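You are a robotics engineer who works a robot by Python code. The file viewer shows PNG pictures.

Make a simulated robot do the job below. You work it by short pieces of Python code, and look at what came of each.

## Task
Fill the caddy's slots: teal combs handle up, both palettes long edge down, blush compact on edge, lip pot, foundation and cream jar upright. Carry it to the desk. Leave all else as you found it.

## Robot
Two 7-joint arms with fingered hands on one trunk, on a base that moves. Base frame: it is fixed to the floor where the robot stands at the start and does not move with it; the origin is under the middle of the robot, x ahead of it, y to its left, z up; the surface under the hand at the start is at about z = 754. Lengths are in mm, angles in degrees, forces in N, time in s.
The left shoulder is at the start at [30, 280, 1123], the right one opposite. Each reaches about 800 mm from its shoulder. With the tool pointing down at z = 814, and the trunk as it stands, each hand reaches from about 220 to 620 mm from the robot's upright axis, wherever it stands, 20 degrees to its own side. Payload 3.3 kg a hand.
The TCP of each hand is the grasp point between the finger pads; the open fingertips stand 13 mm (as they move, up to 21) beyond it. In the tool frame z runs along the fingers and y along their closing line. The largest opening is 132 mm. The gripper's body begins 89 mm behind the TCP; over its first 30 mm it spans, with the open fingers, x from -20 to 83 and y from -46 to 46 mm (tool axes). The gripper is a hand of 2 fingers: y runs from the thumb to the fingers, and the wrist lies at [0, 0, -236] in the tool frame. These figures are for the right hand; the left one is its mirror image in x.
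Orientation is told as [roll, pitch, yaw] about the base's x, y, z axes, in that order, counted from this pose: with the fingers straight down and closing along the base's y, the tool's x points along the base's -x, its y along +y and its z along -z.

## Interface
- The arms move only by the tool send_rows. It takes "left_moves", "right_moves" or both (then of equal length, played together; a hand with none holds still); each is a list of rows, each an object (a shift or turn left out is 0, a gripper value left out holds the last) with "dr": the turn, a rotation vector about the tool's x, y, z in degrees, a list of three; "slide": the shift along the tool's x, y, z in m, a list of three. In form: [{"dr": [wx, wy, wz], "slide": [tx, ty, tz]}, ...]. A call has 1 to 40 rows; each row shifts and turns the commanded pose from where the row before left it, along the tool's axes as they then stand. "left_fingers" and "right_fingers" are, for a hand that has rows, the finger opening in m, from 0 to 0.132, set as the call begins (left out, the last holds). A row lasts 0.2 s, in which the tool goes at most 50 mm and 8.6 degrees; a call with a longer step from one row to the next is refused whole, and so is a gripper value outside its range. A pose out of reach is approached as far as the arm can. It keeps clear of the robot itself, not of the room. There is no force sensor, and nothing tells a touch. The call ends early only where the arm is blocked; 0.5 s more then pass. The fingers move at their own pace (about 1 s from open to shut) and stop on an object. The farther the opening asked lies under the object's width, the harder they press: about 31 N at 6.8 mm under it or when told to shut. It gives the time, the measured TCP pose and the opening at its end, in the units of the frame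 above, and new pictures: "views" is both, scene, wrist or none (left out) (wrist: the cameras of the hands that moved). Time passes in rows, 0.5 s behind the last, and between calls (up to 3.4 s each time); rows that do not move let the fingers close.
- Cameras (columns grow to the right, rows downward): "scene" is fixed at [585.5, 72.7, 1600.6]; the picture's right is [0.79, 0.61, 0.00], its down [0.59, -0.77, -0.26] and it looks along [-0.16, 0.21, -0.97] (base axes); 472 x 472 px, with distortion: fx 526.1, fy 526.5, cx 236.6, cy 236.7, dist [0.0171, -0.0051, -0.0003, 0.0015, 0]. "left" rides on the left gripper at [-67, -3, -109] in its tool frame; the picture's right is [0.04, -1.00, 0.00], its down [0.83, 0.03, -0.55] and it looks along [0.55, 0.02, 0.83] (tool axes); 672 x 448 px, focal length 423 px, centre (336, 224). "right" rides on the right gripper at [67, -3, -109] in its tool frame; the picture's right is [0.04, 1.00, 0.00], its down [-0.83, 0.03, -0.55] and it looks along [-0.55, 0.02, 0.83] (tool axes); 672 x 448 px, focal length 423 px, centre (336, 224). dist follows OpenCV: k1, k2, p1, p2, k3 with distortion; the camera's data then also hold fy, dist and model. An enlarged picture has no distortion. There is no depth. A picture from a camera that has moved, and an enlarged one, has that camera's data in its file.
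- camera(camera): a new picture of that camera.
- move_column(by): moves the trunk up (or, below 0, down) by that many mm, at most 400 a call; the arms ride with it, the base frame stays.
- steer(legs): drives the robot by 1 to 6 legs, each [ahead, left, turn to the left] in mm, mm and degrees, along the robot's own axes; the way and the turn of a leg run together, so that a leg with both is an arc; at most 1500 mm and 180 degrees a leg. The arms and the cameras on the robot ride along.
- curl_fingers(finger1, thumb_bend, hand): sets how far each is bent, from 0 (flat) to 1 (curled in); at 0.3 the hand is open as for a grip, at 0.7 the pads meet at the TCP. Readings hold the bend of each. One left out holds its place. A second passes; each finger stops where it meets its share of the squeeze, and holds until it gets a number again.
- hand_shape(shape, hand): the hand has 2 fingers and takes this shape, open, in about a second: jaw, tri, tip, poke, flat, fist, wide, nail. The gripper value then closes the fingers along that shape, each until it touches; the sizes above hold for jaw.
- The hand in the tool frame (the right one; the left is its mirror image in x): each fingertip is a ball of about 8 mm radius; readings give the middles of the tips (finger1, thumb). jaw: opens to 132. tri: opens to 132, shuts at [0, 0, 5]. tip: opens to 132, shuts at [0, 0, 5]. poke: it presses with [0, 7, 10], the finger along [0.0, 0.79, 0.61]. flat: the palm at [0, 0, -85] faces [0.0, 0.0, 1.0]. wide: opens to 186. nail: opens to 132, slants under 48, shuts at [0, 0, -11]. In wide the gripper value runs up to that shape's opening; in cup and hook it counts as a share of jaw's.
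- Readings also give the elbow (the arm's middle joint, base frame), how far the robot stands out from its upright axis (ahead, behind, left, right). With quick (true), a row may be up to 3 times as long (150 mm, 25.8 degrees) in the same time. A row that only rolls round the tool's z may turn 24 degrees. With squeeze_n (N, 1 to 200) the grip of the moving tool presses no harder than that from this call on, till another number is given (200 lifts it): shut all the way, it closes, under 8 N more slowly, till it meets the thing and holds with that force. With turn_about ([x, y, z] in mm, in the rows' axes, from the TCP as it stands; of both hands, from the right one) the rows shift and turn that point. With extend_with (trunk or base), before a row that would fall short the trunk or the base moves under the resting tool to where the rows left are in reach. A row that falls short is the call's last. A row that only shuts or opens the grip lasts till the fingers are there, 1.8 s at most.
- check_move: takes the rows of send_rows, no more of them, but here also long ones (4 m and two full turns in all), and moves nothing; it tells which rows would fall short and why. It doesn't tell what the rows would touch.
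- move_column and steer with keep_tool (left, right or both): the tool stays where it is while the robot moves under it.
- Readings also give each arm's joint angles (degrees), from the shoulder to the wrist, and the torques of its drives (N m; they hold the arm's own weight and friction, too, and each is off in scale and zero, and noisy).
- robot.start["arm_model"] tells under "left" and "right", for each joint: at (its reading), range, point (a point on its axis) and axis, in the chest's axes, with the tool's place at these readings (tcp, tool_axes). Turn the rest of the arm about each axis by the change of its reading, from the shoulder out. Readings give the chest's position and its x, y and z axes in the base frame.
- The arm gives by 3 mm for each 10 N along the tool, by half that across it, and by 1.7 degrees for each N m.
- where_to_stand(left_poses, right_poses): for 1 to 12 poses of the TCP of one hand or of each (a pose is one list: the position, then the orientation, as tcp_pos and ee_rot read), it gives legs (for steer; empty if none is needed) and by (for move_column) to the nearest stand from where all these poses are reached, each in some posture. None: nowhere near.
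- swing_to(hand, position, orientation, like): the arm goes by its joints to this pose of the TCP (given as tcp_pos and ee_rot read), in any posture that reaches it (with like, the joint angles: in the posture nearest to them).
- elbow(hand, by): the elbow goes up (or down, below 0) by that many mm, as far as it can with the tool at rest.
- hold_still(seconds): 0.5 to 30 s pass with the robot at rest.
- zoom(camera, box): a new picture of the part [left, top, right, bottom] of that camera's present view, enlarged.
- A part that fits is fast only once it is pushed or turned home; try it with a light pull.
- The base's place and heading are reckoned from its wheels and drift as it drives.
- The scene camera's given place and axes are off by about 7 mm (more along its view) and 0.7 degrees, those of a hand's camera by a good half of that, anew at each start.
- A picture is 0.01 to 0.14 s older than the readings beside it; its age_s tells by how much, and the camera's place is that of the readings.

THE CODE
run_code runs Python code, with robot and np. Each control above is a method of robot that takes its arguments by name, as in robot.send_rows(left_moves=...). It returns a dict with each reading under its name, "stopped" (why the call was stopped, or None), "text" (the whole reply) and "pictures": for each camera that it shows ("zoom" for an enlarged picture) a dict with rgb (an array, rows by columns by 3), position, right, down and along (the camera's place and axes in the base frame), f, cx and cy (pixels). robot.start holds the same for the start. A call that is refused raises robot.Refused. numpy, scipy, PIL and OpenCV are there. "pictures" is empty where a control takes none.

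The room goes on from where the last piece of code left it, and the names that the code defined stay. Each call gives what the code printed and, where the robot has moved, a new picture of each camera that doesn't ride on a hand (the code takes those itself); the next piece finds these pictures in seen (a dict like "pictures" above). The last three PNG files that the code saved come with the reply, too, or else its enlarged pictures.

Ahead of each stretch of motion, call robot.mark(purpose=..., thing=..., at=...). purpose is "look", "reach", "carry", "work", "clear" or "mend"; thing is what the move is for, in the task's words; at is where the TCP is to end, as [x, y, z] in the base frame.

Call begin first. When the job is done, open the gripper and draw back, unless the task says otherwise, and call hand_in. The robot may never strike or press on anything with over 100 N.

Request:
begin()

```text
The code runs in /workdir/runs/start0.
time_s: 0.0
left_tcp_pos: [321.7, 254.5, 940.7]
left_ee_rot: [-0.1, 0.1, 0.0]
left_gripper_width: 131.9
left_shape: jaw
left_bend: [0.3, 0.3]
left_fingertips: [[0.5, 74.1, 5.3], [0.2, -74.6, 4.8]]
left_joint angles: [125.8, 39.5, -100.7, 126.2, -83.6, 26.4, -94.1]
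left_joint torques: [8.96, -1.52, 5.47, -1.92, 0.02, 0.2, -0.08]
left_elbow: [237.0, 446.4, 1248.5]
right_tcp_pos: [345.9, 14.0, 945.3]
right_ee_rot: [0.0, -0.1, 0.0]
right_gripper_width: 132.0
right_shape: jaw
right_bend: [0.3, 0.3]
right_fingertips: [[0.3, 73.9, 5.4], [-0.6, -73.6, 5.0]]
right_joint angles: [120.8, -13.1, -95.7, 77.9, -83.8, 29.0, 91.2]
right_joint torques: [10.84, 3.64, 2.52, -2.24, -0.12, -0.04, 0.08]
right_elbow: [278.6, -185.6, 1250.9]
trunk travel left (down, up): [-405.0, 356.0]
robot x, y, heading: [2.2, 1.0, -0.2]
stands out: [413.0, 280.0, 510.0, 341.0]
chest position: [13.3, 2.9, 1122.5]
chest axes: [[0.9986, -0.0001, -0.0537], [0.0, 1.0, -0.0016], [0.0537, 0.0016, 0.9986]]
at 0 s; pictures: scene
```

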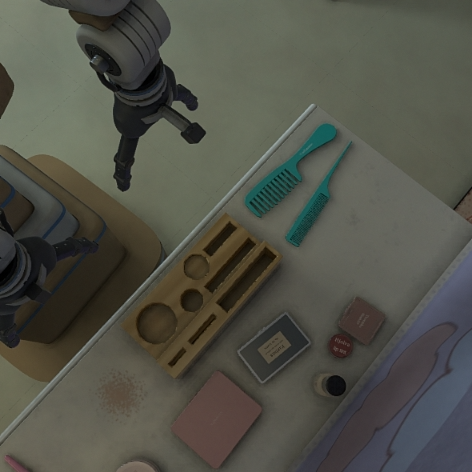

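```python
import numpy as np, cv2, json
from PIL import Image
print(robot.start.keys())
print(robot.start['text'])
print(json.dumps(robot.start['arm_model'],default=str))
pics={}
for c in ['scene','left','right']:
    r=robot.camera(camera=c)
    p=r['pictures'][c]; pics[c]=p
    print(c,{k:v for k,v in p.items() if k!='rgb'})
    Image.fromarray(p['rgb']).resize((p['rgb'].shape[1]*2,p['rgb'].shape[0]*2),Image.LANCZOS).save(f'{c}0.png')
```

```text
dict_keys(['stopped', 'text', 'time_s', 'left_tcp_pos', 'left_ee_rot', 'left_gripper_width', 'left_shape', 'left_bend', 'left_fingertips', 'left_joint angles', 'left_joint torques', 'left_elbow', 'right_tcp_pos', 'right_ee_rot', 'right_gripper_width', 'right_shape', 'right_bend', 'right_fingertips', 'right_joint angles', 'right_joint torques', 'right_elbow', 'trunk travel left (down, up)', 'robot x, y, heading', 'stands out', 'chest position', 'chest axes', 'pictures', 'arm_model'])
time_s: 0.0
left_tcp_pos: [321.7, 254.5, 940.7]
left_ee_rot: [-0.1, 0.1, 0.0]
left_gripper_width: 131.9
left_shape: jaw
left_bend: [0.3, 0.3]
left_fingertips: [[0.5, 74.1, 5.3], [0.2, -74.6, 4.8]]
left_joint angles: [125.8, 39.5, -100.7, 126.2, -83.6, 26.4, -94.1]
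left_joint torques: [8.96, -1.52, 5.47, -1.92, 0.02, 0.2, -0.08]
left_elbow: [237.0, 446.4, 1248.5]
right_tcp_pos: [345.9, 14.0, 945.3]
right_ee_rot: [0.0, -0.1, 0.0]
right_gripper_width: 132.0
right_shape: jaw
right_bend: [0.3, 0.3]
right_fingertips: [[0.3, 73.9, 5.4], [-0.6, -73.6, 5.0]]
right_joint angles: [120.8, -13.1, -95.7, 77.9, -83.8, 29.0, 91.2]
right_joint torques: [10.84, 3.64, 2.52, -2.24, -0.12, -0.04, 0.08]
right_elbow: [278.6, -185.6, 1250.9]
trunk travel left (down, up): [-405.0, 356.0]
robot x, y, heading: [2.2, 1.0, -0.2]
stands out: [413.0, 280.0, 510.0, 341.0]
chest position: [13.3, 2.9, 1122.5]
chest axes: [[0.9986, -0.0001, -0.0537], [0.0, 1.0, -0.0016], [0.0537, 0.0016, 0.9986]]
{"left": {"at": [125.76, 39.47, -100.72, 126.23, -83.62, 26.35, -94.1], "range": [[-66.0, 170.0], [-23.0, 147.0], [-147.0, 147.0], [2.0, 144.0], [-84.0, 84.0], [-115.0, 115.0], [-172.0, 172.0]], "point": [[15.7, 212.4, 1.1], [15.7, 278.5, 1.2], [70.3, 333.9, 40.9], [215.1, 441.9, 139.7], [264.7, 248.2, 134.8], [299.5, 250.6, 73.3], [302.7, 250.8, 18.4]], "axis": [[0.0001, -1.0, -0.0016], [-0.5875, -0.0013, 0.8092], [-0.6247, -0.635, -0.4545], [0.4815, 0.145, -0.8644], [-0.8673, -0.0637, -0.4938], [-0.0723, 0.9974, -0.0015], [-0.0564, -0.0026, 0.9984]], "slides": [false, false, false, false, false, false, false], "tcp": [312.9, 251.2, -162.7], "tool_axes": [[-0.9984, -0.0008, -0.0565], [-0.0009, 1.0, 0.0025], [0.0564, 0.0026, -0.9984]]}, "right": {"at": [120.79, -13.08, -95.75, 77.87, -83.76, 28.95, 91.2], "range": [[-66.0, 170.0], [-23.0, 147.0], [-147.0, 147.0], [2.0, 144.0], [-84.0, 84.0], [-115.0, 115.0], [-172.0, 172.0]], "point": [[15.8, -215.9, 0.5], [15.8, -282.0, 0.4], [88.7, -262.3, 44.2], [254.9, -188.8, 140.9], [286.2, 8.7, 138.1], [323.9, 9.6, 78.2], [327.0, 9.8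, 23.3]], "axis": [[0.0001, -1.0, -0.0016], [0.5151, 0.0014, -0.8571], [0.8349, 0.2257, 0.5021], [-0.5319, 0.0962, 0.8413], [0.846, 0.017, 0.533], [-0.0211, 0.9998, 0.0016], [0.0567, 0.0028, -0.9984]], "slides": [false, false, false, false, false, false, false], "tcp": [337.3, 10.3, -157.8], "tool_axes": [[-0.9984, 0.0, -0.0567], [-0.0002, 1.0, 0.0028], [0.0567, 0.0028, -0.9984]]}}
scene {'position': array([ 585.5,   72.7, 1600.6]), 'right': array([0.7936, 0.6084, 0.    ]), 'down': array([ 0.5873, -0.7661, -0.261 ]), 'along': array([-0.1588,  0.2072, -0.9653]), 'f': 526.1, 'cx': 236.6, 'cy': 236.7, 'fy': 526.5, 'dist': array([ 0.0171, -0.0051, -0.0003,  0.0015,  0.    ]), 'model': 'radial', 'age_s': 0.078}
left {'position': array([ 388.7,  251.9, 1048.8]), 'right': array([-0.0411, -0.9992, -0.0015]), 'down': array([-0.8324,  0.0334,  0.5531]), 'along': array([-0.5526,  0.0239, -0.8331]), 'f': 423.0, 'cx': 336.0, 'cy': 224.0, 'age_s': 0.079}
right {'position': array([ 279.8,   11. , 1052.9]), 'right': array([-4.110e-02,  9.992e-01, -5.000e-04]), 'down': array([0.8324, 0.0345, 0.5532]), 'along': array([ 0.5527,  0.0223, -0.8331]), 'f': 423.0, 'cx': 336.0, 'cy': 224.0, 'age_s': 0.089}
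at 0 s; pictures: scene0.png, left0.png, right0.png
```

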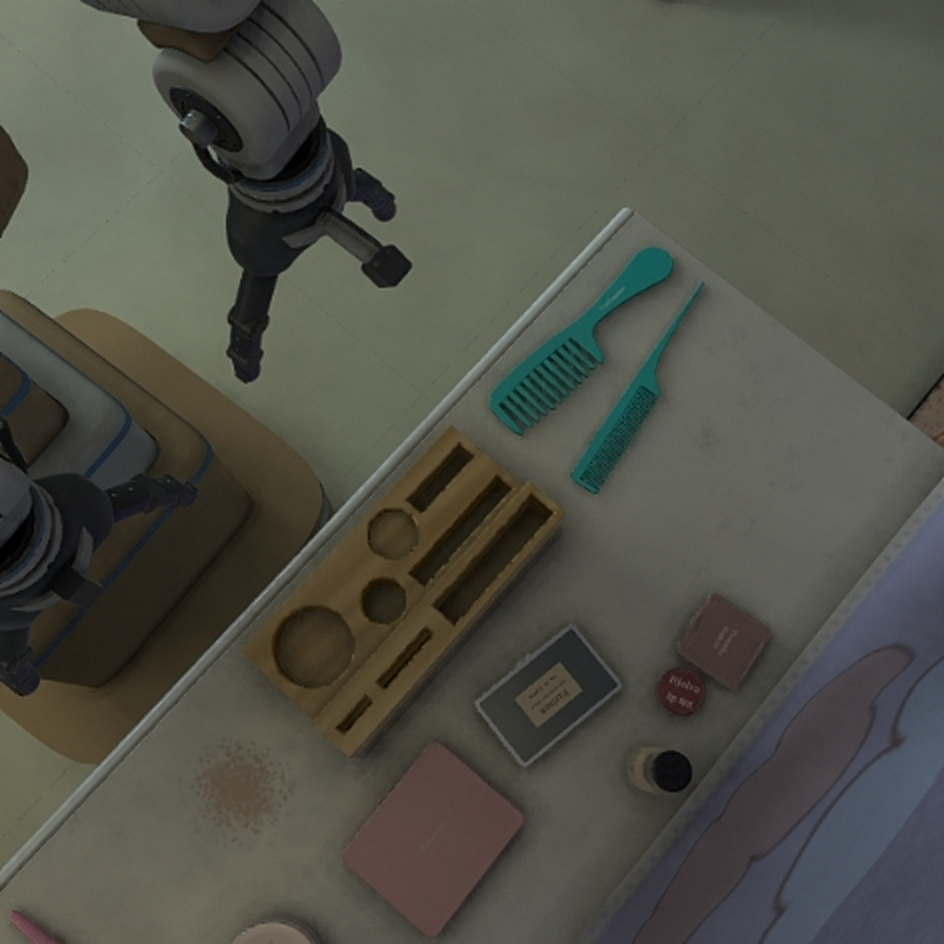

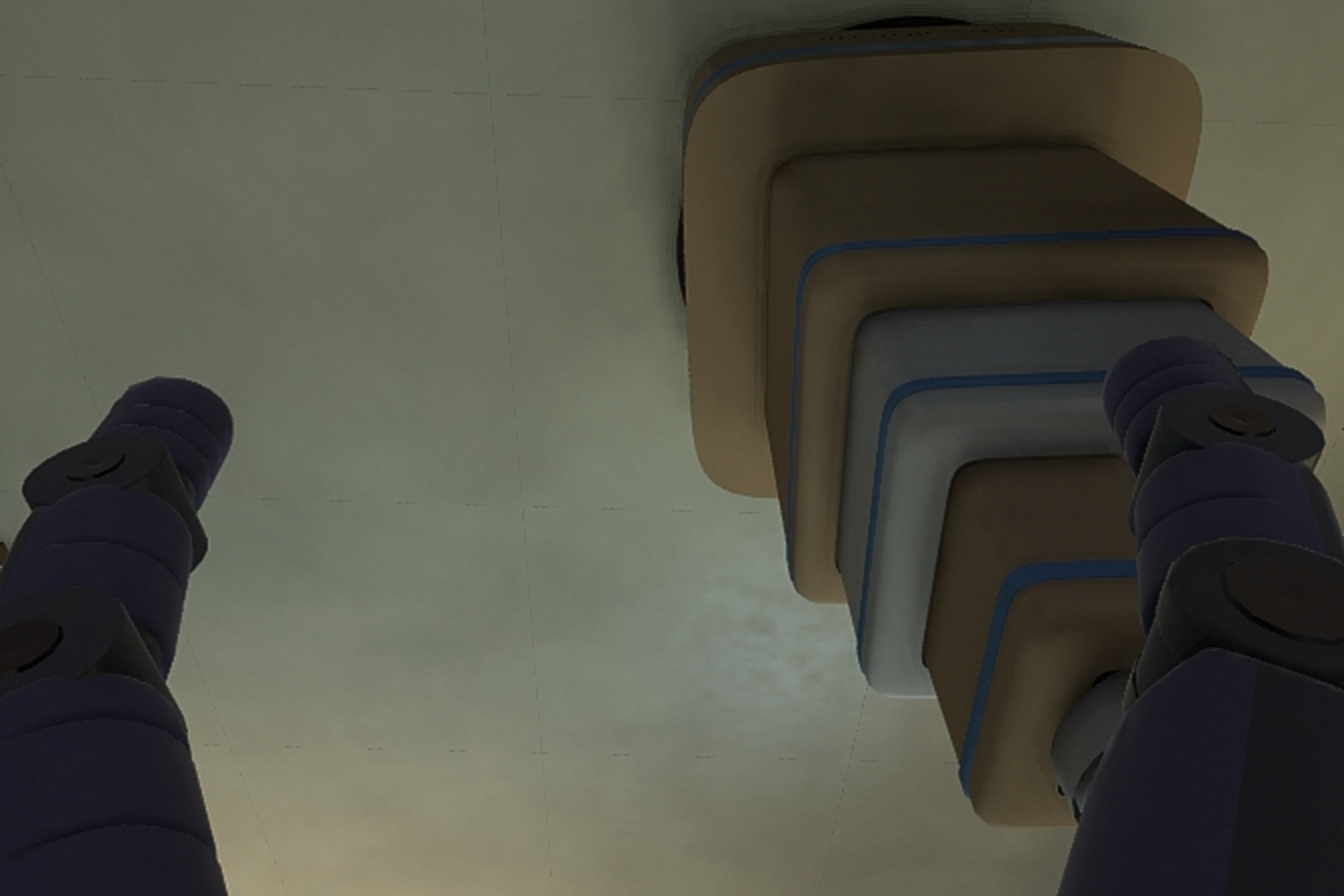

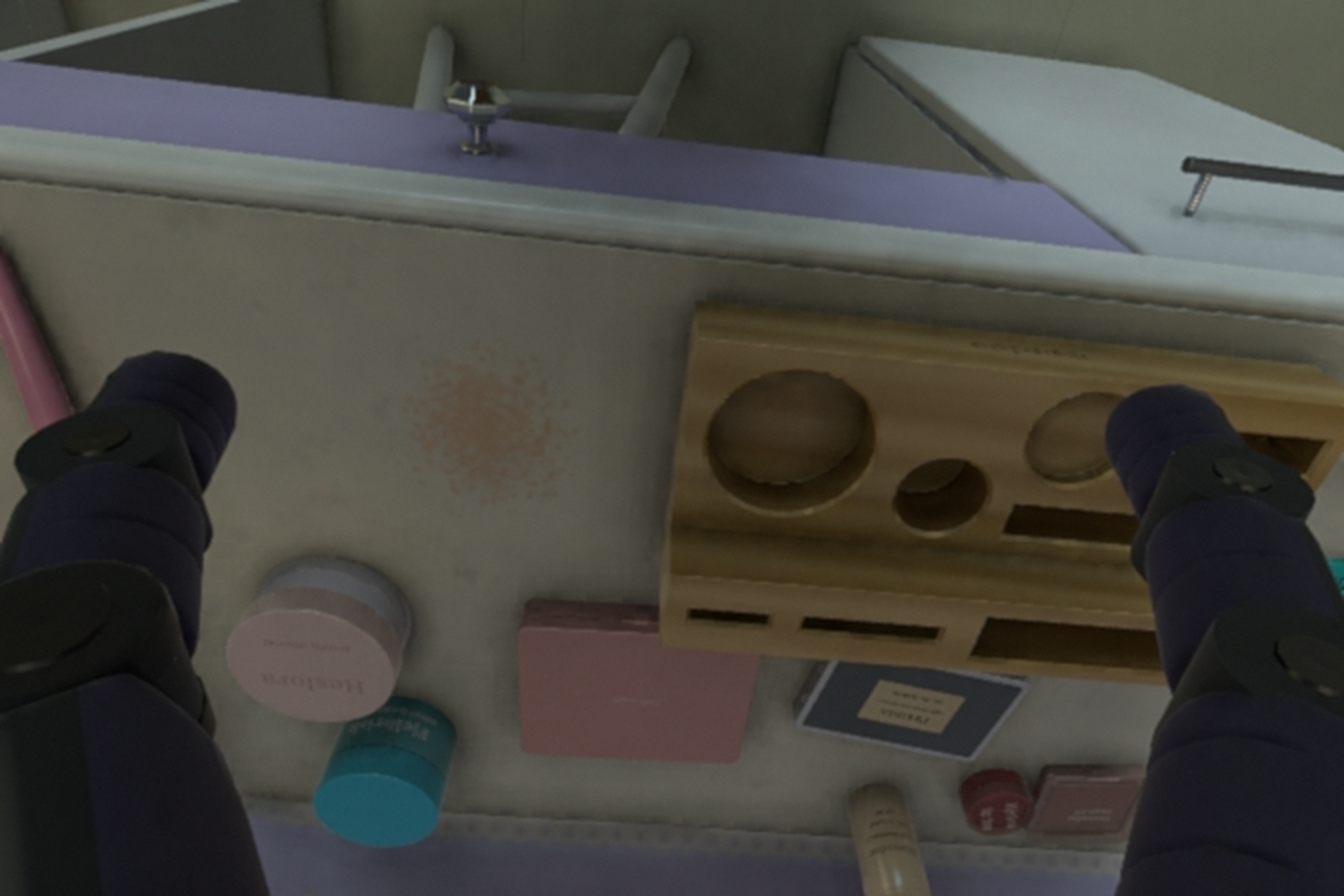

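```python
def Z(cam,box,name=None,gain=1.0,rot=False):
    r=robot.zoom(camera=cam,box=box)
    p=r['pictures']['zoom']
    im=np.clip(p['rgb'].astype(float)*gain,0,255).astype(np.uint8)
    if name:
        Image.fromarray(im[::-1,::-1] if rot else im).save(name)
    return p
z1=Z('scene',[110,200,300,390],'z1.png',1.6)
print({k:(v if k!='rgb' else v.shape) for k,v in z1.items()})
z2=Z('scene',[230,110,380,260],'z2.png',1.6)
z3=Z('scene',[220,270,400,450],'z3.png',1.6)
```

```text
{'position': array([ 585.5,   72.7, 1600.6]), 'right': array([0.7936, 0.6084, 0.    ]), 'down': array([ 0.5873, -0.7661, -0.261 ]), 'along': array([-0.1588,  0.2072, -0.9653]), 'f': 1307.6, 'cx': 314.5, 'cy': 91.3, 'age_s': 0.078, 'rgb': (472, 472, 3)}
at 0 s; pictures: z1.png, z2.png, z3.png
```

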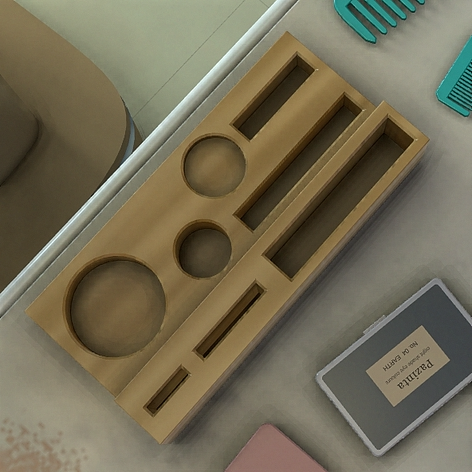

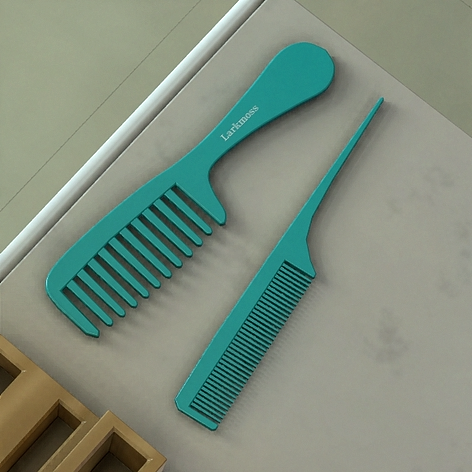

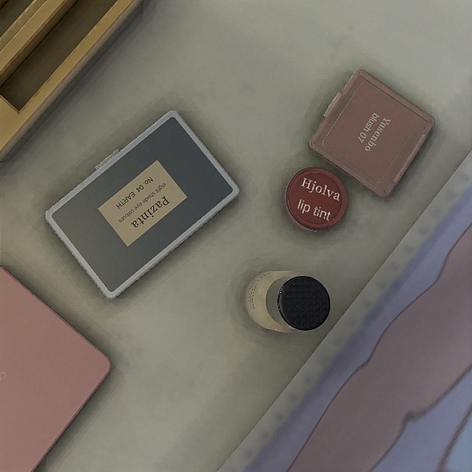

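```python
def camR(p):
    R=np.array([p['right'],p['down'],p['along']],float)
    U,_,Vt=np.linalg.svd(R); return U@Vt
def proj(p,X):
    X=np.atleast_2d(np.array(X,float)); c=(X-p['position'])@camR(p).T
    x=c[:,0]/c[:,2]; y=c[:,1]/c[:,2]
    if p.get('dist') is not None:
        k1,k2,p1,p2,k3=p['dist']; r2=x*x+y*y; k=1+k1*r2+k2*r2**2+k3*r2**3
        x,y=x*k+2*p1*x*y+p2*(r2+2*x*x), y*k+p1*(r2+2*y*y)+2*p2*x*y
    return np.stack([p['f']*x+p['cx'],p.get('fy',p['f'])*y+p['cy']],1)
def ray(p,uv):
    uv=np.atleast_2d(np.array(uv,float))
    if p.get('dist') is not None:
        K=np.array([[p['f'],0,p['cx']],[0,p.get('fy',p['f']),p['cy']],[0,0,1]])
        xy=cv2.undistortPoints(uv.reshape(-1,1,2),K,np.array(p['dist'])).reshape(-1,2)
    else:
        xy=np.stack([(uv[:,0]-p['cx'])/p['f'],(uv[:,1]-p['cy'])/p['f']],1)
    d=np.c_[xy,np.ones(len(xy))]@camR(p)
    return d/np.linalg.norm(d,axis=1,keepdims=True)
def bp(p,uv,z):
    d=ray(p,uv); t=(z-p['position'][2])/d[:,2]
    return p['position']+d*t[:,None]
def tri(*obs):
    A=np.zeros((3,3));b=np.zeros(3)
    for p,uv in obs:
        d=ray(p,uv)[0];M=np.eye(3)-np.outer(d,d);A+=M;b+=M@p['position']
    X=np.linalg.solve(A,b)
    res=[np.linalg.norm(np.cross(X-p['position'],ray(p,uv)[0])) for p,uv in obs]
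    return X,res
def mosaic(cam,s=4,box=None):
    base=robot.camera(camera=cam)['pictures'][cam]
    H,W=base['rgb'].shape[:2]
    if box is None: box=[0,0,W,H]
    f=base['f']*s
    out=np.zeros((int((box[3]-box[1])*s),int((box[2]-box[0])*s),3),np.float32); wt=np.zeros(out.shape[:2],np.float32)
    P={k:base[k] for k in ['position','right','down','along']}
    P.update(f=f,cx=(base['cx']-box[0])*s,cy=(base['cy']-box[1])*s)
    tw,th=W/s,H/s
    nx=int(np.ceil((box[2]-box[0])/(tw*0.9)));ny=int(np.ceil((box[3]-box[1])/(th*0.9)))
    for x0 in np.linspace(box[0],max(box[0],box[2]-tw),nx):
        for y0 in np.linspace(box[1],max(box[1],box[3]-th),ny):
            x0=min(x0,W-tw);y0=min(y0,H-th)
            z=robot.zoom(camera=cam,box=[int(x0),int(y0),int(x0)+int(tw),int(y0)+int(th)])['pictures']['zoom']
            k=f/z['f']
            M=np.array([[k,0,P['cx']-k*z['cx']],[0,k,P['cy']-k*z['cy']]])
            h,w=z['rgb'].shape[:2]
            wy=np.minimum(np.arange(h),np.arange(h)[::-1])[:,None];wx=np.minimum(np.arange(w),np.arange(w)[::-1])[None,:]
            ww=(np.minimum(np.minimum(wx,wy),20)/20.).astype(np.float32)**2+1e-4
            out+=cv2.warpAffine(z['rgb'].astype(np.float32)*ww[...,None],M,out.shape[1::-1])
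            wt+=cv2.warpAffine(ww,M,out.shape[1::-1])
    P['rgb']=np.clip(out/np.maximum(wt,1e-6)[...,None],0,255).astype(np.uint8)
    return P
def save(im,name,g=1.0,gam=1.0):
    Image.fromarray((np.clip((im.astype(float)*g/255),0,1)**gam*255).astype(np.uint8)).save(name)
def ortho(p,z,xr,yr,s=2.0,grid=50,g=1.5):
    # picture: up = +x, left = +y
    xs=np.arange(xr[1],xr[0],-1/s);ys=np.arange(yr[1],yr[0],-1/s)
    Y,X=np.meshgrid(ys,xs)
    uv=proj(p,np.c_[X.ravel(),Y.ravel(),np.full(X.size,z)]).astype(np.float32).reshape(X.shape+(2,))
    im=cv2.remap(p['rgb'],uv[...,0],uv[...,1],cv2.INTER_CUBIC)
    im=np.ascontiguousarray(np.clip(im*float(g),0,255).astype(np.uint8))
    if grid:
        ov=im.copy()
        for x in np.arange(np.ceil(xr[0]/grid)*grid,xr[1],grid):
            v=int(round((xr[1]-x)*s));cv2.line(ov,(0,v),(im.shape[1],v),(255,255,0),1);cv2.putText(im,str(int(x)),(2,v-2),0,0.45,(255,255,0),1);cv2.putText(ov,str(int(x)),(2,v-2),0,0.45,(255,255,0),1)
        for y in np.arange(np.ceil(yr[0]/grid)*grid,yr[1],grid):
            u=int(round((yr[1]-y)*s));cv2.line(ov,(u,0),(u,im.shape[0]),(255,255,0),1);cv2.putText(im,str(int(y)),(u+2,12),0,0.45,(255,255,0),1);cv2.putText(ov,str(int(y)),(u+2,12),0,0.45,(255,255,0),1)
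        im=cv2.addWeighted(im,0.7,ov,0.3,0)
    return im
import time;t=time.time()
S0=mosaic('scene',4);print(time.time()-t)
R0=mosaic('right',3);print(time.time()-t)
save(S0['rgb'],'S0.png',1.6);save(R0['rgb'],'R0.png',1.6)
save(ortho(S0,754,(330,850),(-350,550),1.8),'o.png')
```

```text
25.553353548049927
41.82580804824829
at 0 s; pictures: S0.png, o.png
```

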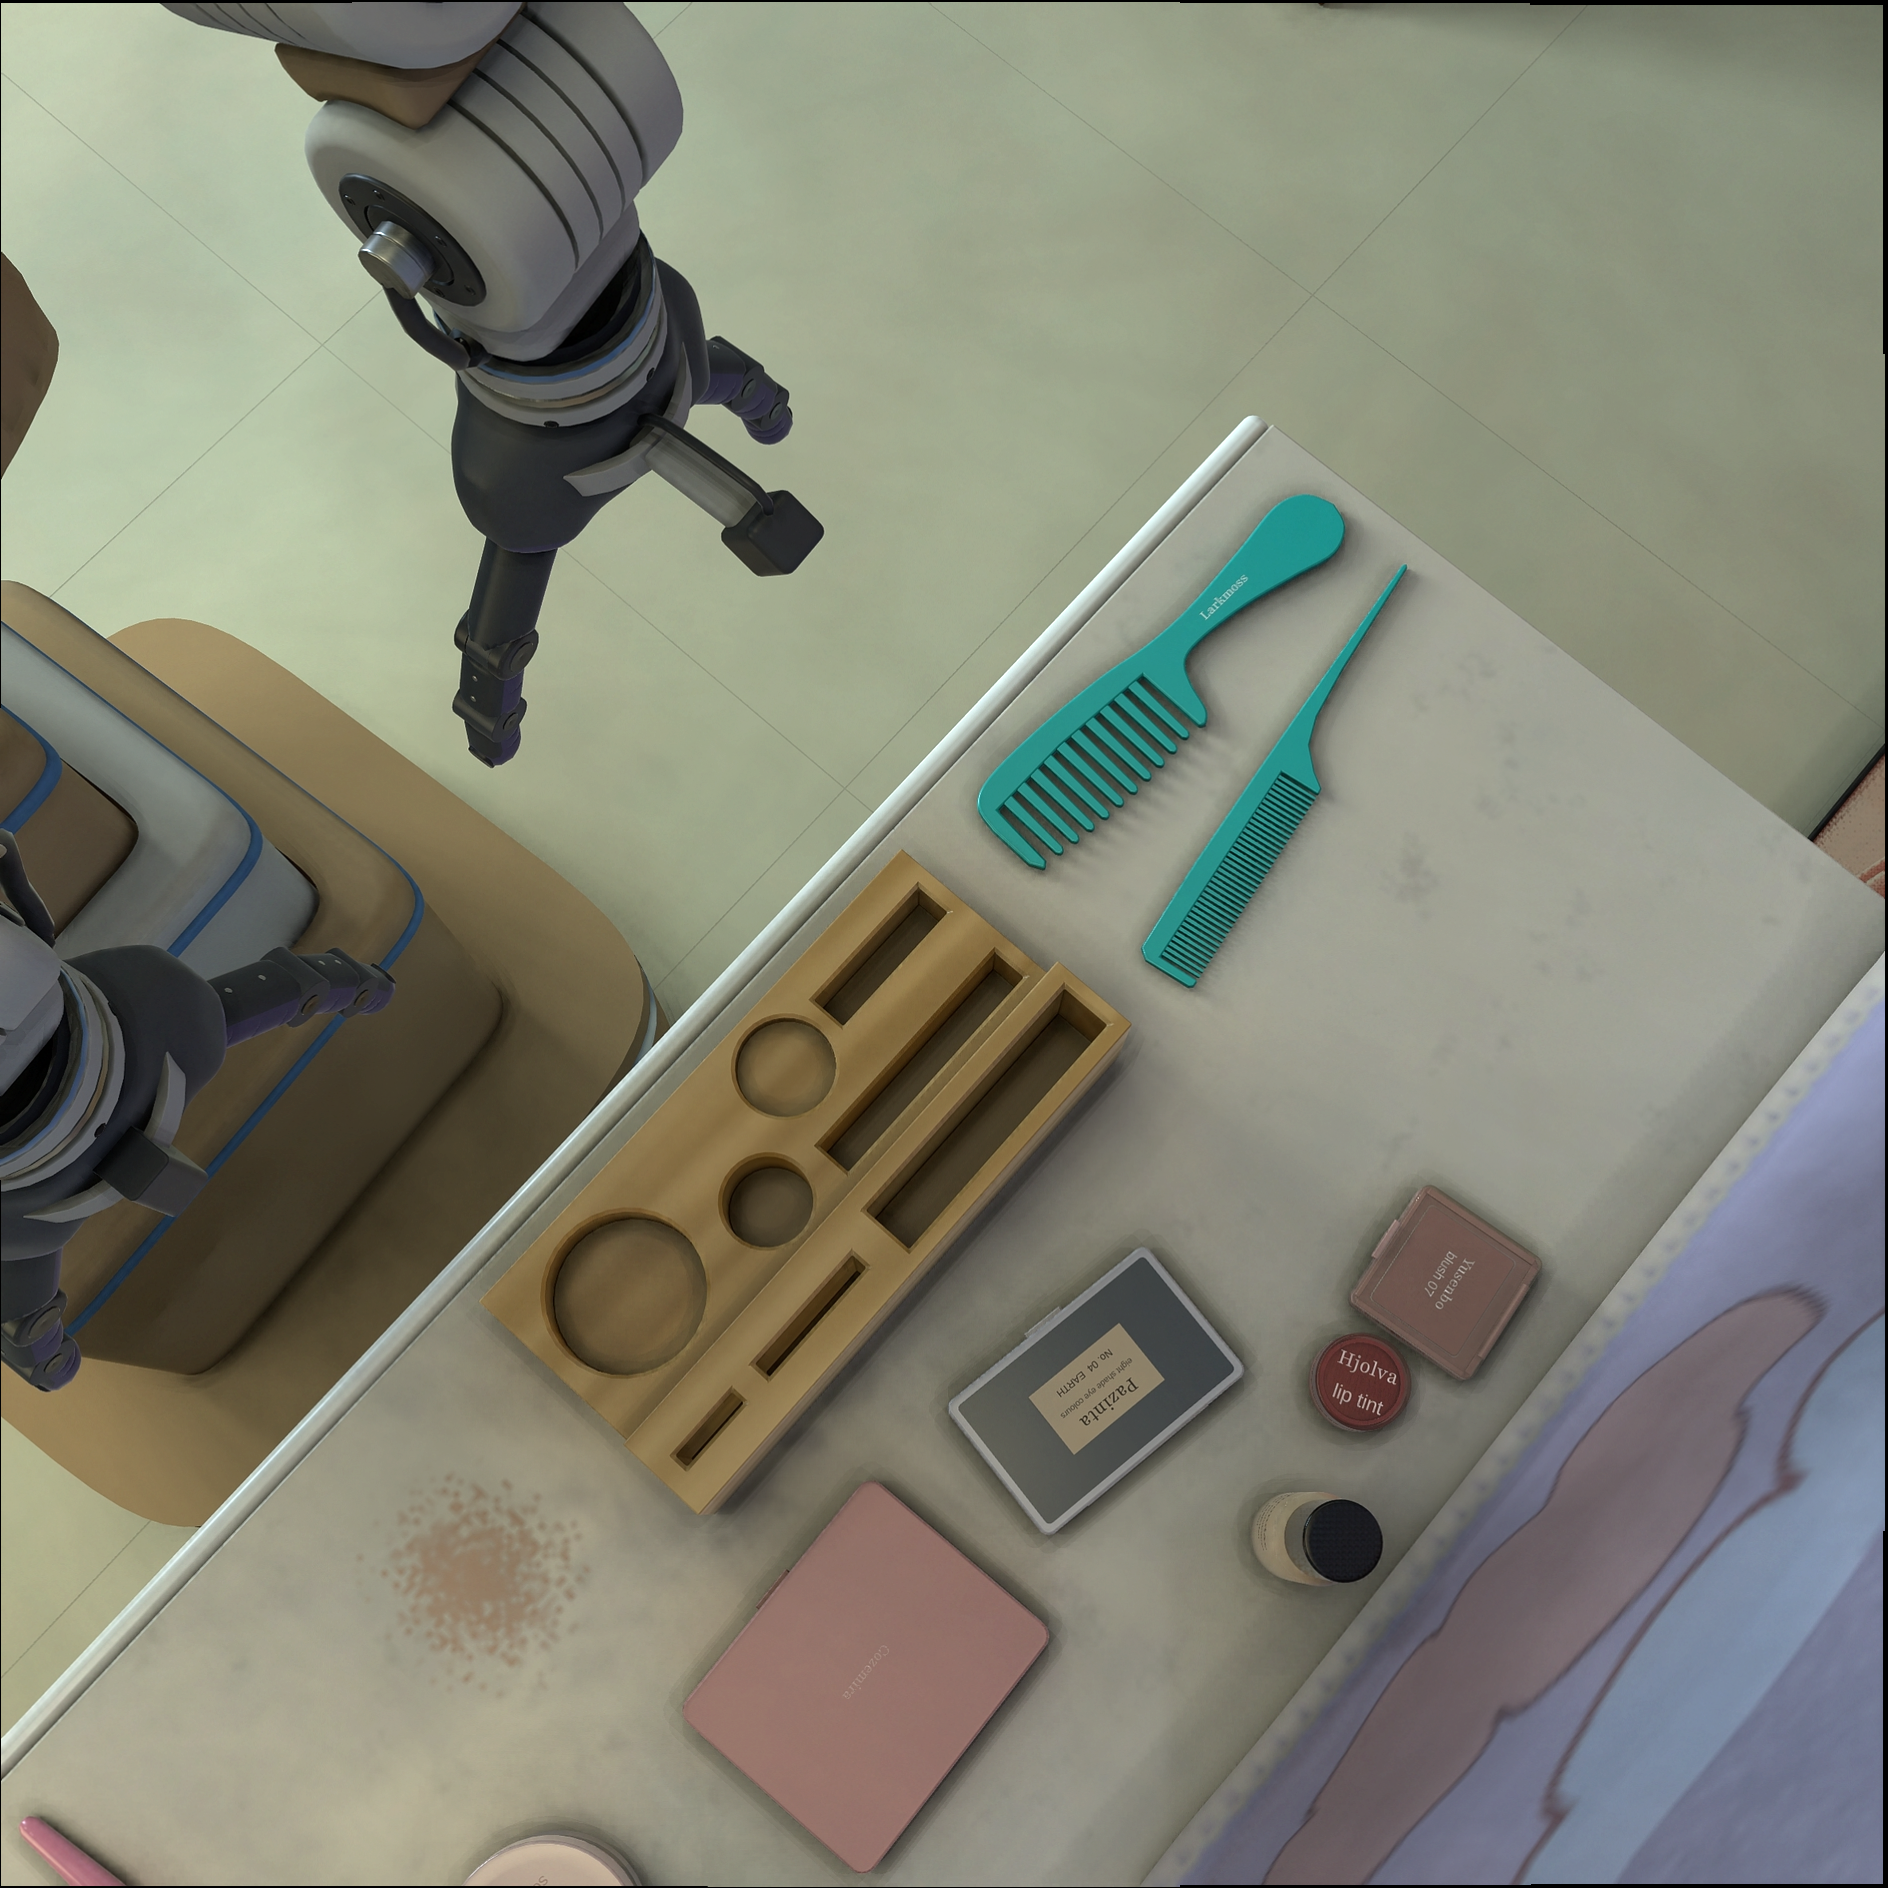

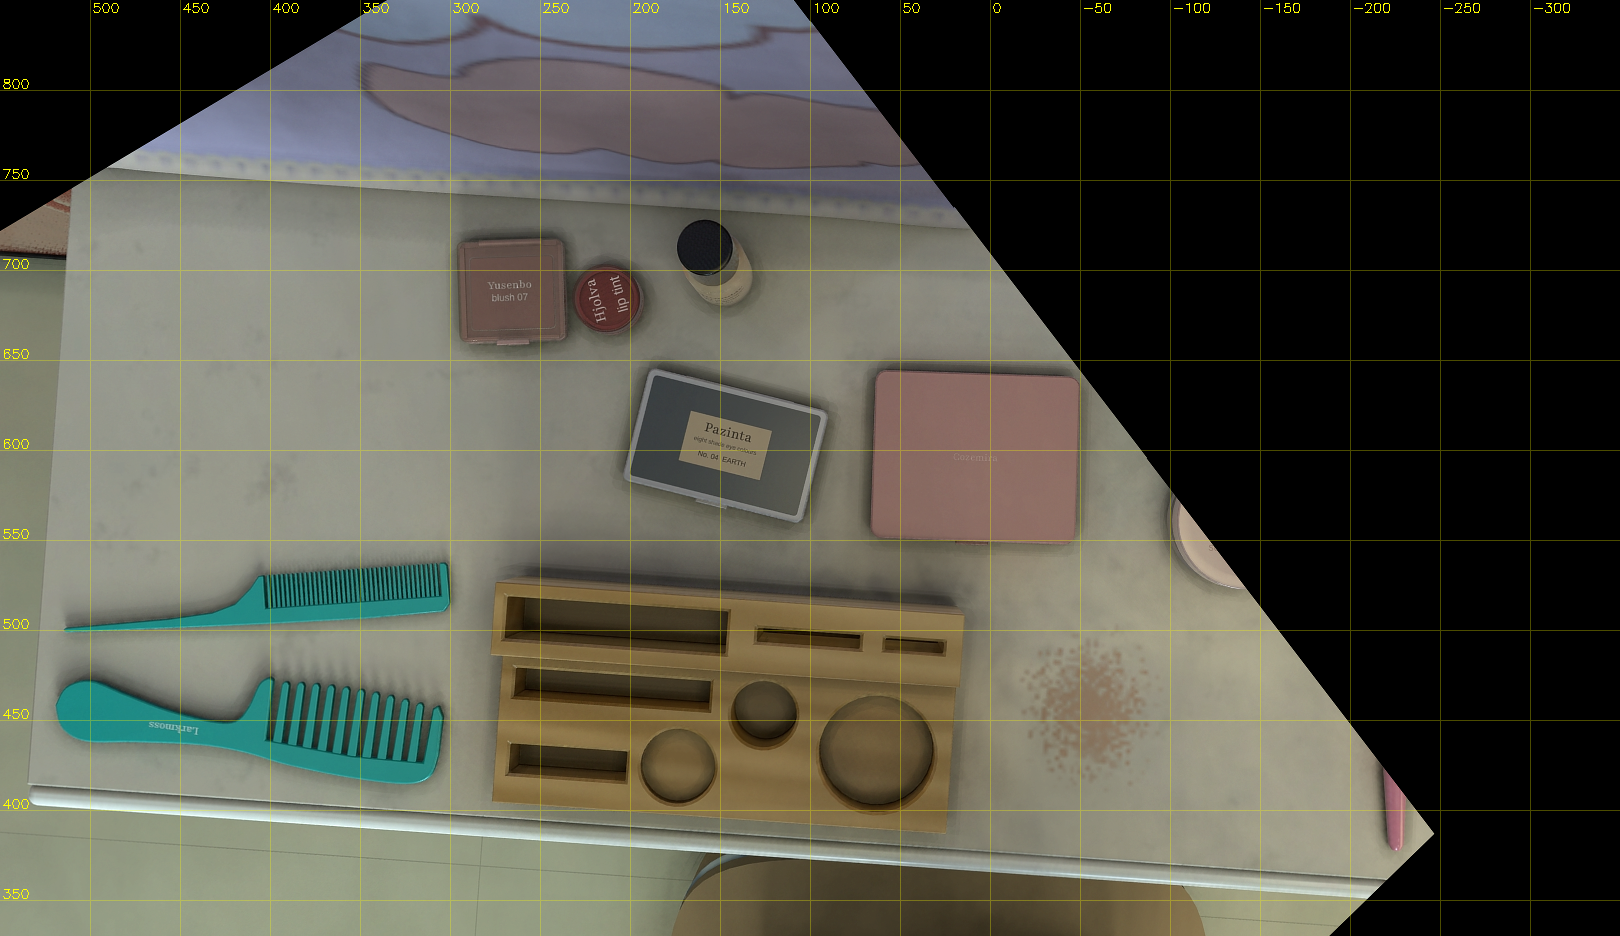

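View /workdir/runs/start0/R0.png

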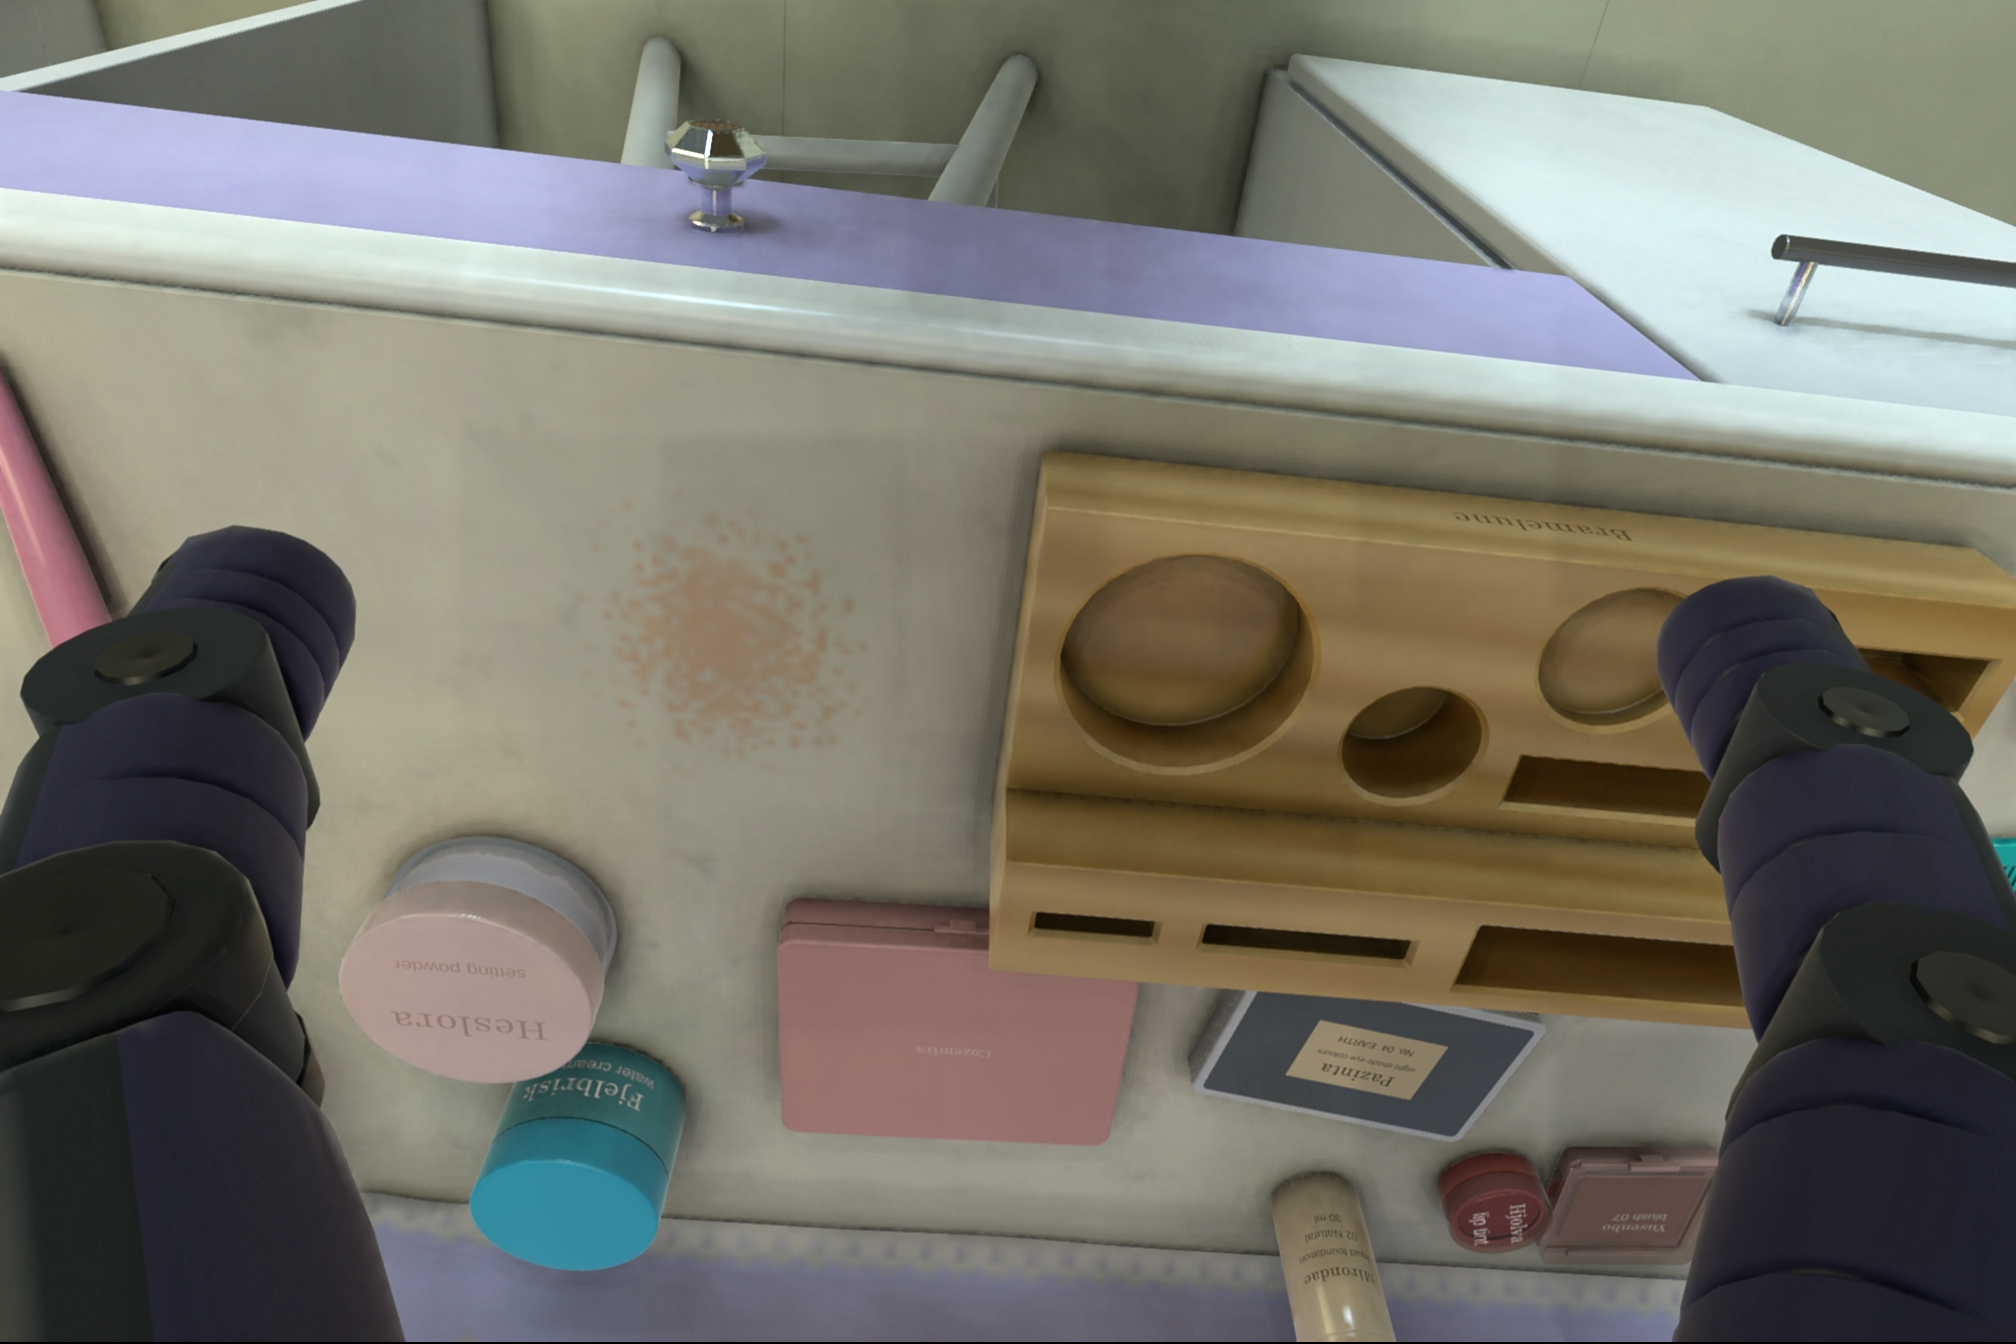

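```python
pairs={'A':((481,1302),(1046,505)),'C':((625,1443),(1007,860)),'D':((700,1513),(990,967)),
't1':((670,1455),(1032,911)),'t2':((735,1387),(1162,920)),'t3':((749,1400),(1157,944)),'t4':((685,1470),(1028,935)),
'w1':((751,1363),(1201,923)),'w2':((852,1250),(1418,939)),'w3':((869,1266),(1411,966)),'w4':((768,1380),(1196,949)),
'L1':((863,1210),(1476,925)),'L4':((909,1255),(1451,990)),'s1':((814,1146),(1518,755)),'s4':((849,1176),(1498,808)),
'lab1':((1029,1397),(1318,1020)),'lab2':((1120,1323),(1448,1046)),'lab3':((1165,1379),(1419,1100)),'lab4':((1074,1455),(1286,1075)),
'coz':((866,1672),(953,1052)),'lip':((1364,1381),(1500,1220)),'blush':((1450,1281),(1634,1222)),'stain':((482,1580),(722,640))}
for k,(a,b) in pairs.items():
    X,res=tri((S0,a),(R0,b));print(k,X.round(1),np.round(res,1))
za=Z('scene',[100,150,150,200],'z1.png',2.5)
zb=Z('right',[40,160,160,240],'z2.png',3)
zc=Z('scene',[60,225,110,275],'z3.png',2.5)
```

```text
A [400.4  26.  805. ] [2. 2.]
C [479.6  20.9 830.6] [2. 2.]
D [515.9  18.3 829.9] [2.2 2.2]
t1 [495.   27.5 831.2] [2. 2.]
t2 [498.5  59.7 829.2] [2.3 2.3]
t3 [505.5  59.1 830.4] [2.4 2.4]
t4 [502.6  26.8 831.7] [1.9 1.9]
w1 [498.   69.4 830.3] [2.7 2.7]
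w2 [502.1 123.6 829.2] [2.7 2.7]
w3 [510.5 123.1 830.3] [2.4 2.4]
w4 [506.6  68.8 830.6] [2.4 2.4]
L1 [496.5 137.2 829.3] [3.2 3.2]
L4 [519.6 135.3 829.4] [2.2 2.2]
s1 [463.6 147.4 803.4] [3.2 3.2]
s4 [481.1 146.8 802.9] [2.9 2.9]
lab1 [584.8 123.5 782.7] [3.1 3.1]
lab2 [596.  167.2 781.9] [3.1 3.1]
lab3 [621.6 161.8 783.1] [1.7 1.7]
lab4 [611.  117.1 783. ] [2.6 2.6]
coz [595.8   9.  790.2] [2.2 2.2]
lip [682.5 205.4 785.4] [3.3 3.3]
blush [688.2 257.5 781. ] [3.6 3.6]
stain [460.2 -54.8 770.5] [2.1 2.1]
at 0 s; pictures: z1.png, z2.png, z3.png
```

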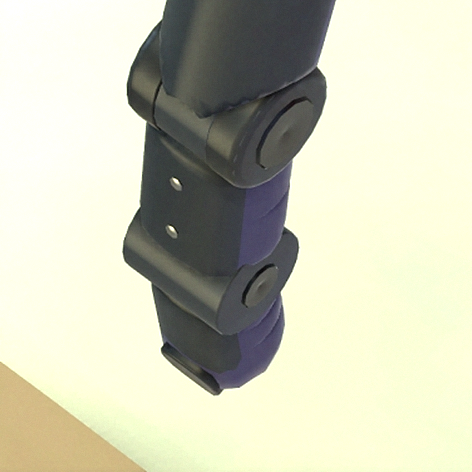

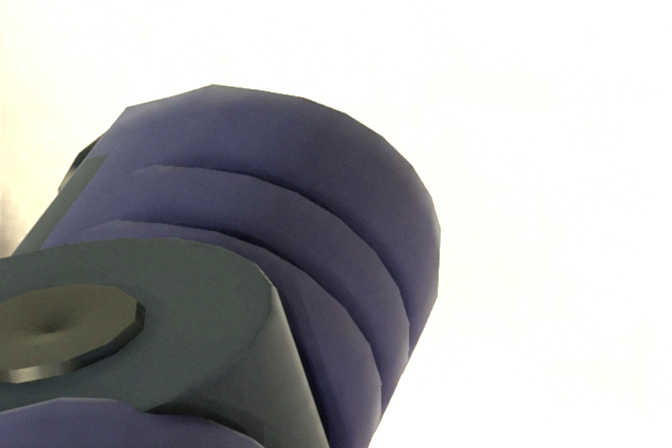

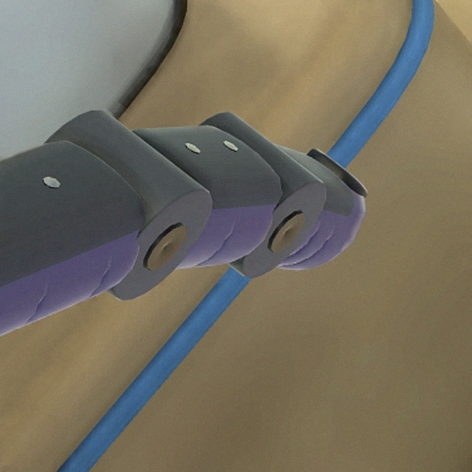

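```python
from scipy.spatial.transform import Rotation as Rot
from scipy.optimize import least_squares
R00=np.diag([-1.,1,-1])
def e2R(e): return Rot.from_euler('xyz',e,degrees=True).as_matrix()@R00
def R2e(R): return Rot.from_matrix(R@R00.T).as_euler('xyz',degrees=True)
st=robot.camera(camera='scene')
print([k for k in st.keys()])
L0=mosaic('left',3)
def toolpose(r,h): return np.array(r[h+'_tcp_pos'],float),e2R(r[h+'_ee_rot'])
def sphere_sil(p,C,rad,n=60):
    d=C-p['position'];D=np.linalg.norm(d);d/=D
    a=np.cross(d,[0.3,0.5,0.8]);a/=np.linalg.norm(a);b=np.cross(d,a)
    t=np.linspace(0,2*np.pi,n)
    c=C-d*rad**2/D;rr=rad*np.sqrt(1-rad**2/D**2)
    return proj(p,c+rr*(np.outer(np.cos(t),a)+np.outer(np.sin(t),b)))
def crop(p,c,half,scale,g=2.0,polys=(),gam=0.8,grid=0):
    x0,y0=int(c[0]-half),int(c[1]-half)
    M=np.array([[scale,0,-x0*scale],[0,scale,-y0*scale]],float)
    im=cv2.warpAffine(p['rgb'],M,(int(2*half*scale),)*2,flags=cv2.INTER_CUBIC)
    im=np.ascontiguousarray((np.clip(im.astype(float)*g/255,0,1)**gam*255).astype(np.uint8))
    for pl in polys:
        cv2.polylines(im,[np.round((np.array(pl)-[x0,y0])*scale*16).astype(np.int32)],False,(255,0,0),1,cv2.LINE_AA,4)
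    if grid:
        for x in range((x0//grid+1)*grid,x0+2*int(half),grid):
            cv2.line(im,(int((x-x0)*scale),0),(int((x-x0)*scale),8),(255,255,0),1);cv2.putText(im,str(x),(int((x-x0)*scale)-12,20),0,0.35,(255,255,0),1)
        for y in range((y0//grid+1)*grid,y0+2*int(half),grid):
            cv2.line(im,(0,int((y-y0)*scale)),(8,int((y-y0)*scale)),(255,255,0),1);cv2.putText(im,str(y),(10,int((y-y0)*scale)+4),0,0.35,(255,255,0),1)
    return im
s=robot.start
rows=[]
for h,P in (('left',L0),('right',R0)):
    T,R=toolpose(s,h);ims=[]
    for ft in s[h+'_fingertips']:
        C=T+R@np.array(ft)
        ims.append(crop(P,proj(P,C)[0],150,1.5,2.2,[sphere_sil(P,C,8)],grid=50))
        ims.append(crop(S0,proj(S0,C)[0],56.25,4,2.2,[sphere_sil(S0,C,8)],grid=20))
        print(h,proj(P,C).round(1),proj(S0,C).round(1))
    rows.append(np.hstack(ims))
    print(h,'cam in tool',R.T@(P['position']-T),camR(P)@R)
save(np.vstack(rows),'o.png')
```

```text
['stopped', 'text', 'taken', 'pictures']
left [[308.7 633.7]] [[792.  439.9]]
left [[1742.5  585.3]] [[516.  756.8]]
left cam in tool [ -66.81122796   -2.78886984 -108.21206968] [[ 0.04106958 -0.99915089  0.00328429]
 [ 0.83339658  0.03244278 -0.55172239]
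 [ 0.55114737  0.02539612  0.83402135]]
right [[1720.   623.3]] [[ 385.  1008.6]]
right [[288.2 581.6]] [[  68.9 1379.9]]
right cam in tool [  65.91210199   -3.         -107.71520232] [[ 4.10876022e-02  9.99155455e-01  4.31075141e-04]
 [-8.33327382e-01  3.45063911e-02 -5.51701715e-01]
 [-5.51250653e-01  2.23088739e-02  8.34041385e-01]]
at 0 s; pictures: o.png
```

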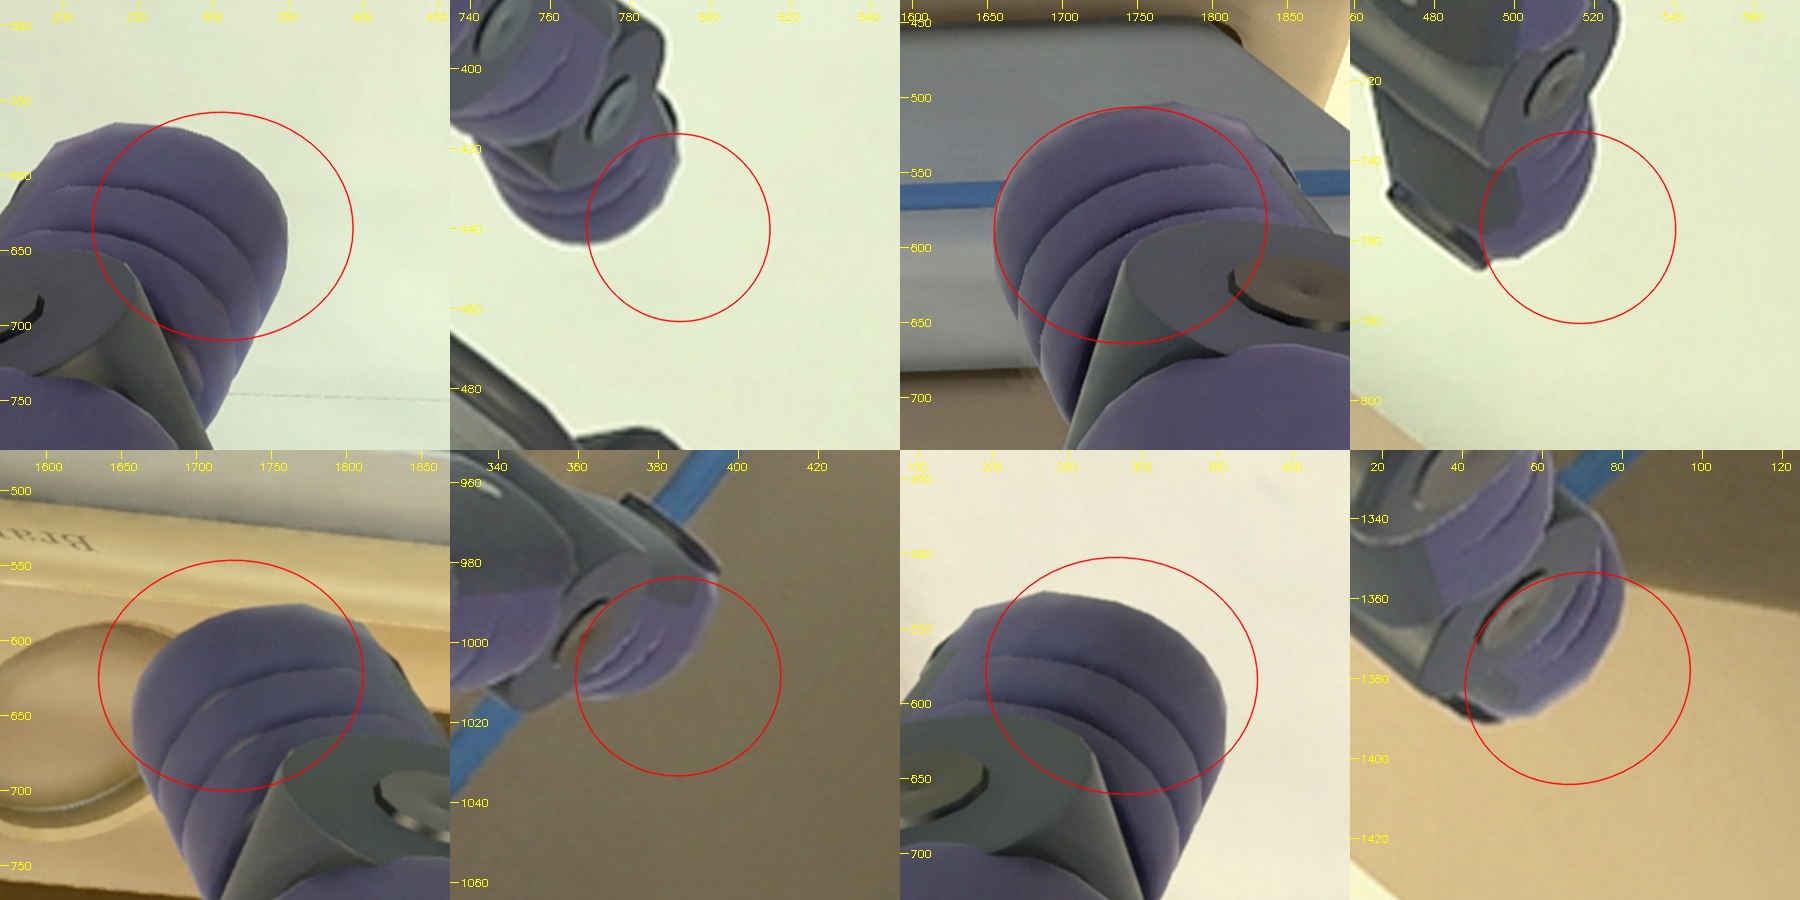

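```python
# bundle adjustment: shots hold nominal camera poses; mounts get a 6-dof correction in the camera frame
shots={}   # name -> dict(cam,P,r)
OBS=[]     # (shot,point,uv,sigma_px)
TOBS=[]    # (shot,hand,toolpoint name,signs,uv,sigma)
shots['S0']=dict(cam='scene',P=S0,r=robot.start);shots['R0']=dict(cam='right',P=R0,r=robot.start);shots['L0']=dict(cam='left',P=L0,r=robot.start)
def corr(P,d):
    R=camR(P);Q=dict(P)
    Q['position']=P['position']+R.T@d[:3]
    Rn=Rot.from_rotvec(np.radians(d[3:6])).as_matrix().T@R
    Q['right'],Q['down'],Q['along']=Rn
    return Q
for k,(a,b) in pairs.items():
    sg=5 if k in('coz','lip','blush','stain') else 2
    OBS+= [('S0',k,a,sg),('R0',k,b,sg)]
ims=[crop(L0,(190,700),110,2,2.5,grid=20),crop(L0,(1865,630),110,2,2.5,grid=20),crop(R0,(145,657),110,2,2.5,grid=20),crop(R0,(1866,711),110,2,2.5,grid=20)]
ims2=[crop(S0,(760,398),44,5,2.5,grid=10),crop(S0,(512,690),44,5,2.5,grid=10),crop(S0,(335,1000),44,5,2.5,grid=10),crop(S0,(50,1340),44,5,2.5,grid=10)]
save(np.vstack([np.hstack(ims),np.hstack(ims2)]),'o.png')
for n,uv,z in [('leg1',(660,42),0),('leg2',(1020,58),0),('cab1',(1295,56),40),('cab2',(1705,106),40),('knob',(715,125),700)]:
    print(n,bp(R0,uv,z).round(0))
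save(L0['rgb'],'L0.png',2)
```

```text
leg1 [[ 423. -245.    0.]]
leg2 [[423.  25.   0.]]
cab1 [[408. 224.  40.]]
cab2 [[429. 532.  40.]]
knob [[347. -63. 700.]]
at 0 s; pictures: o.png
```

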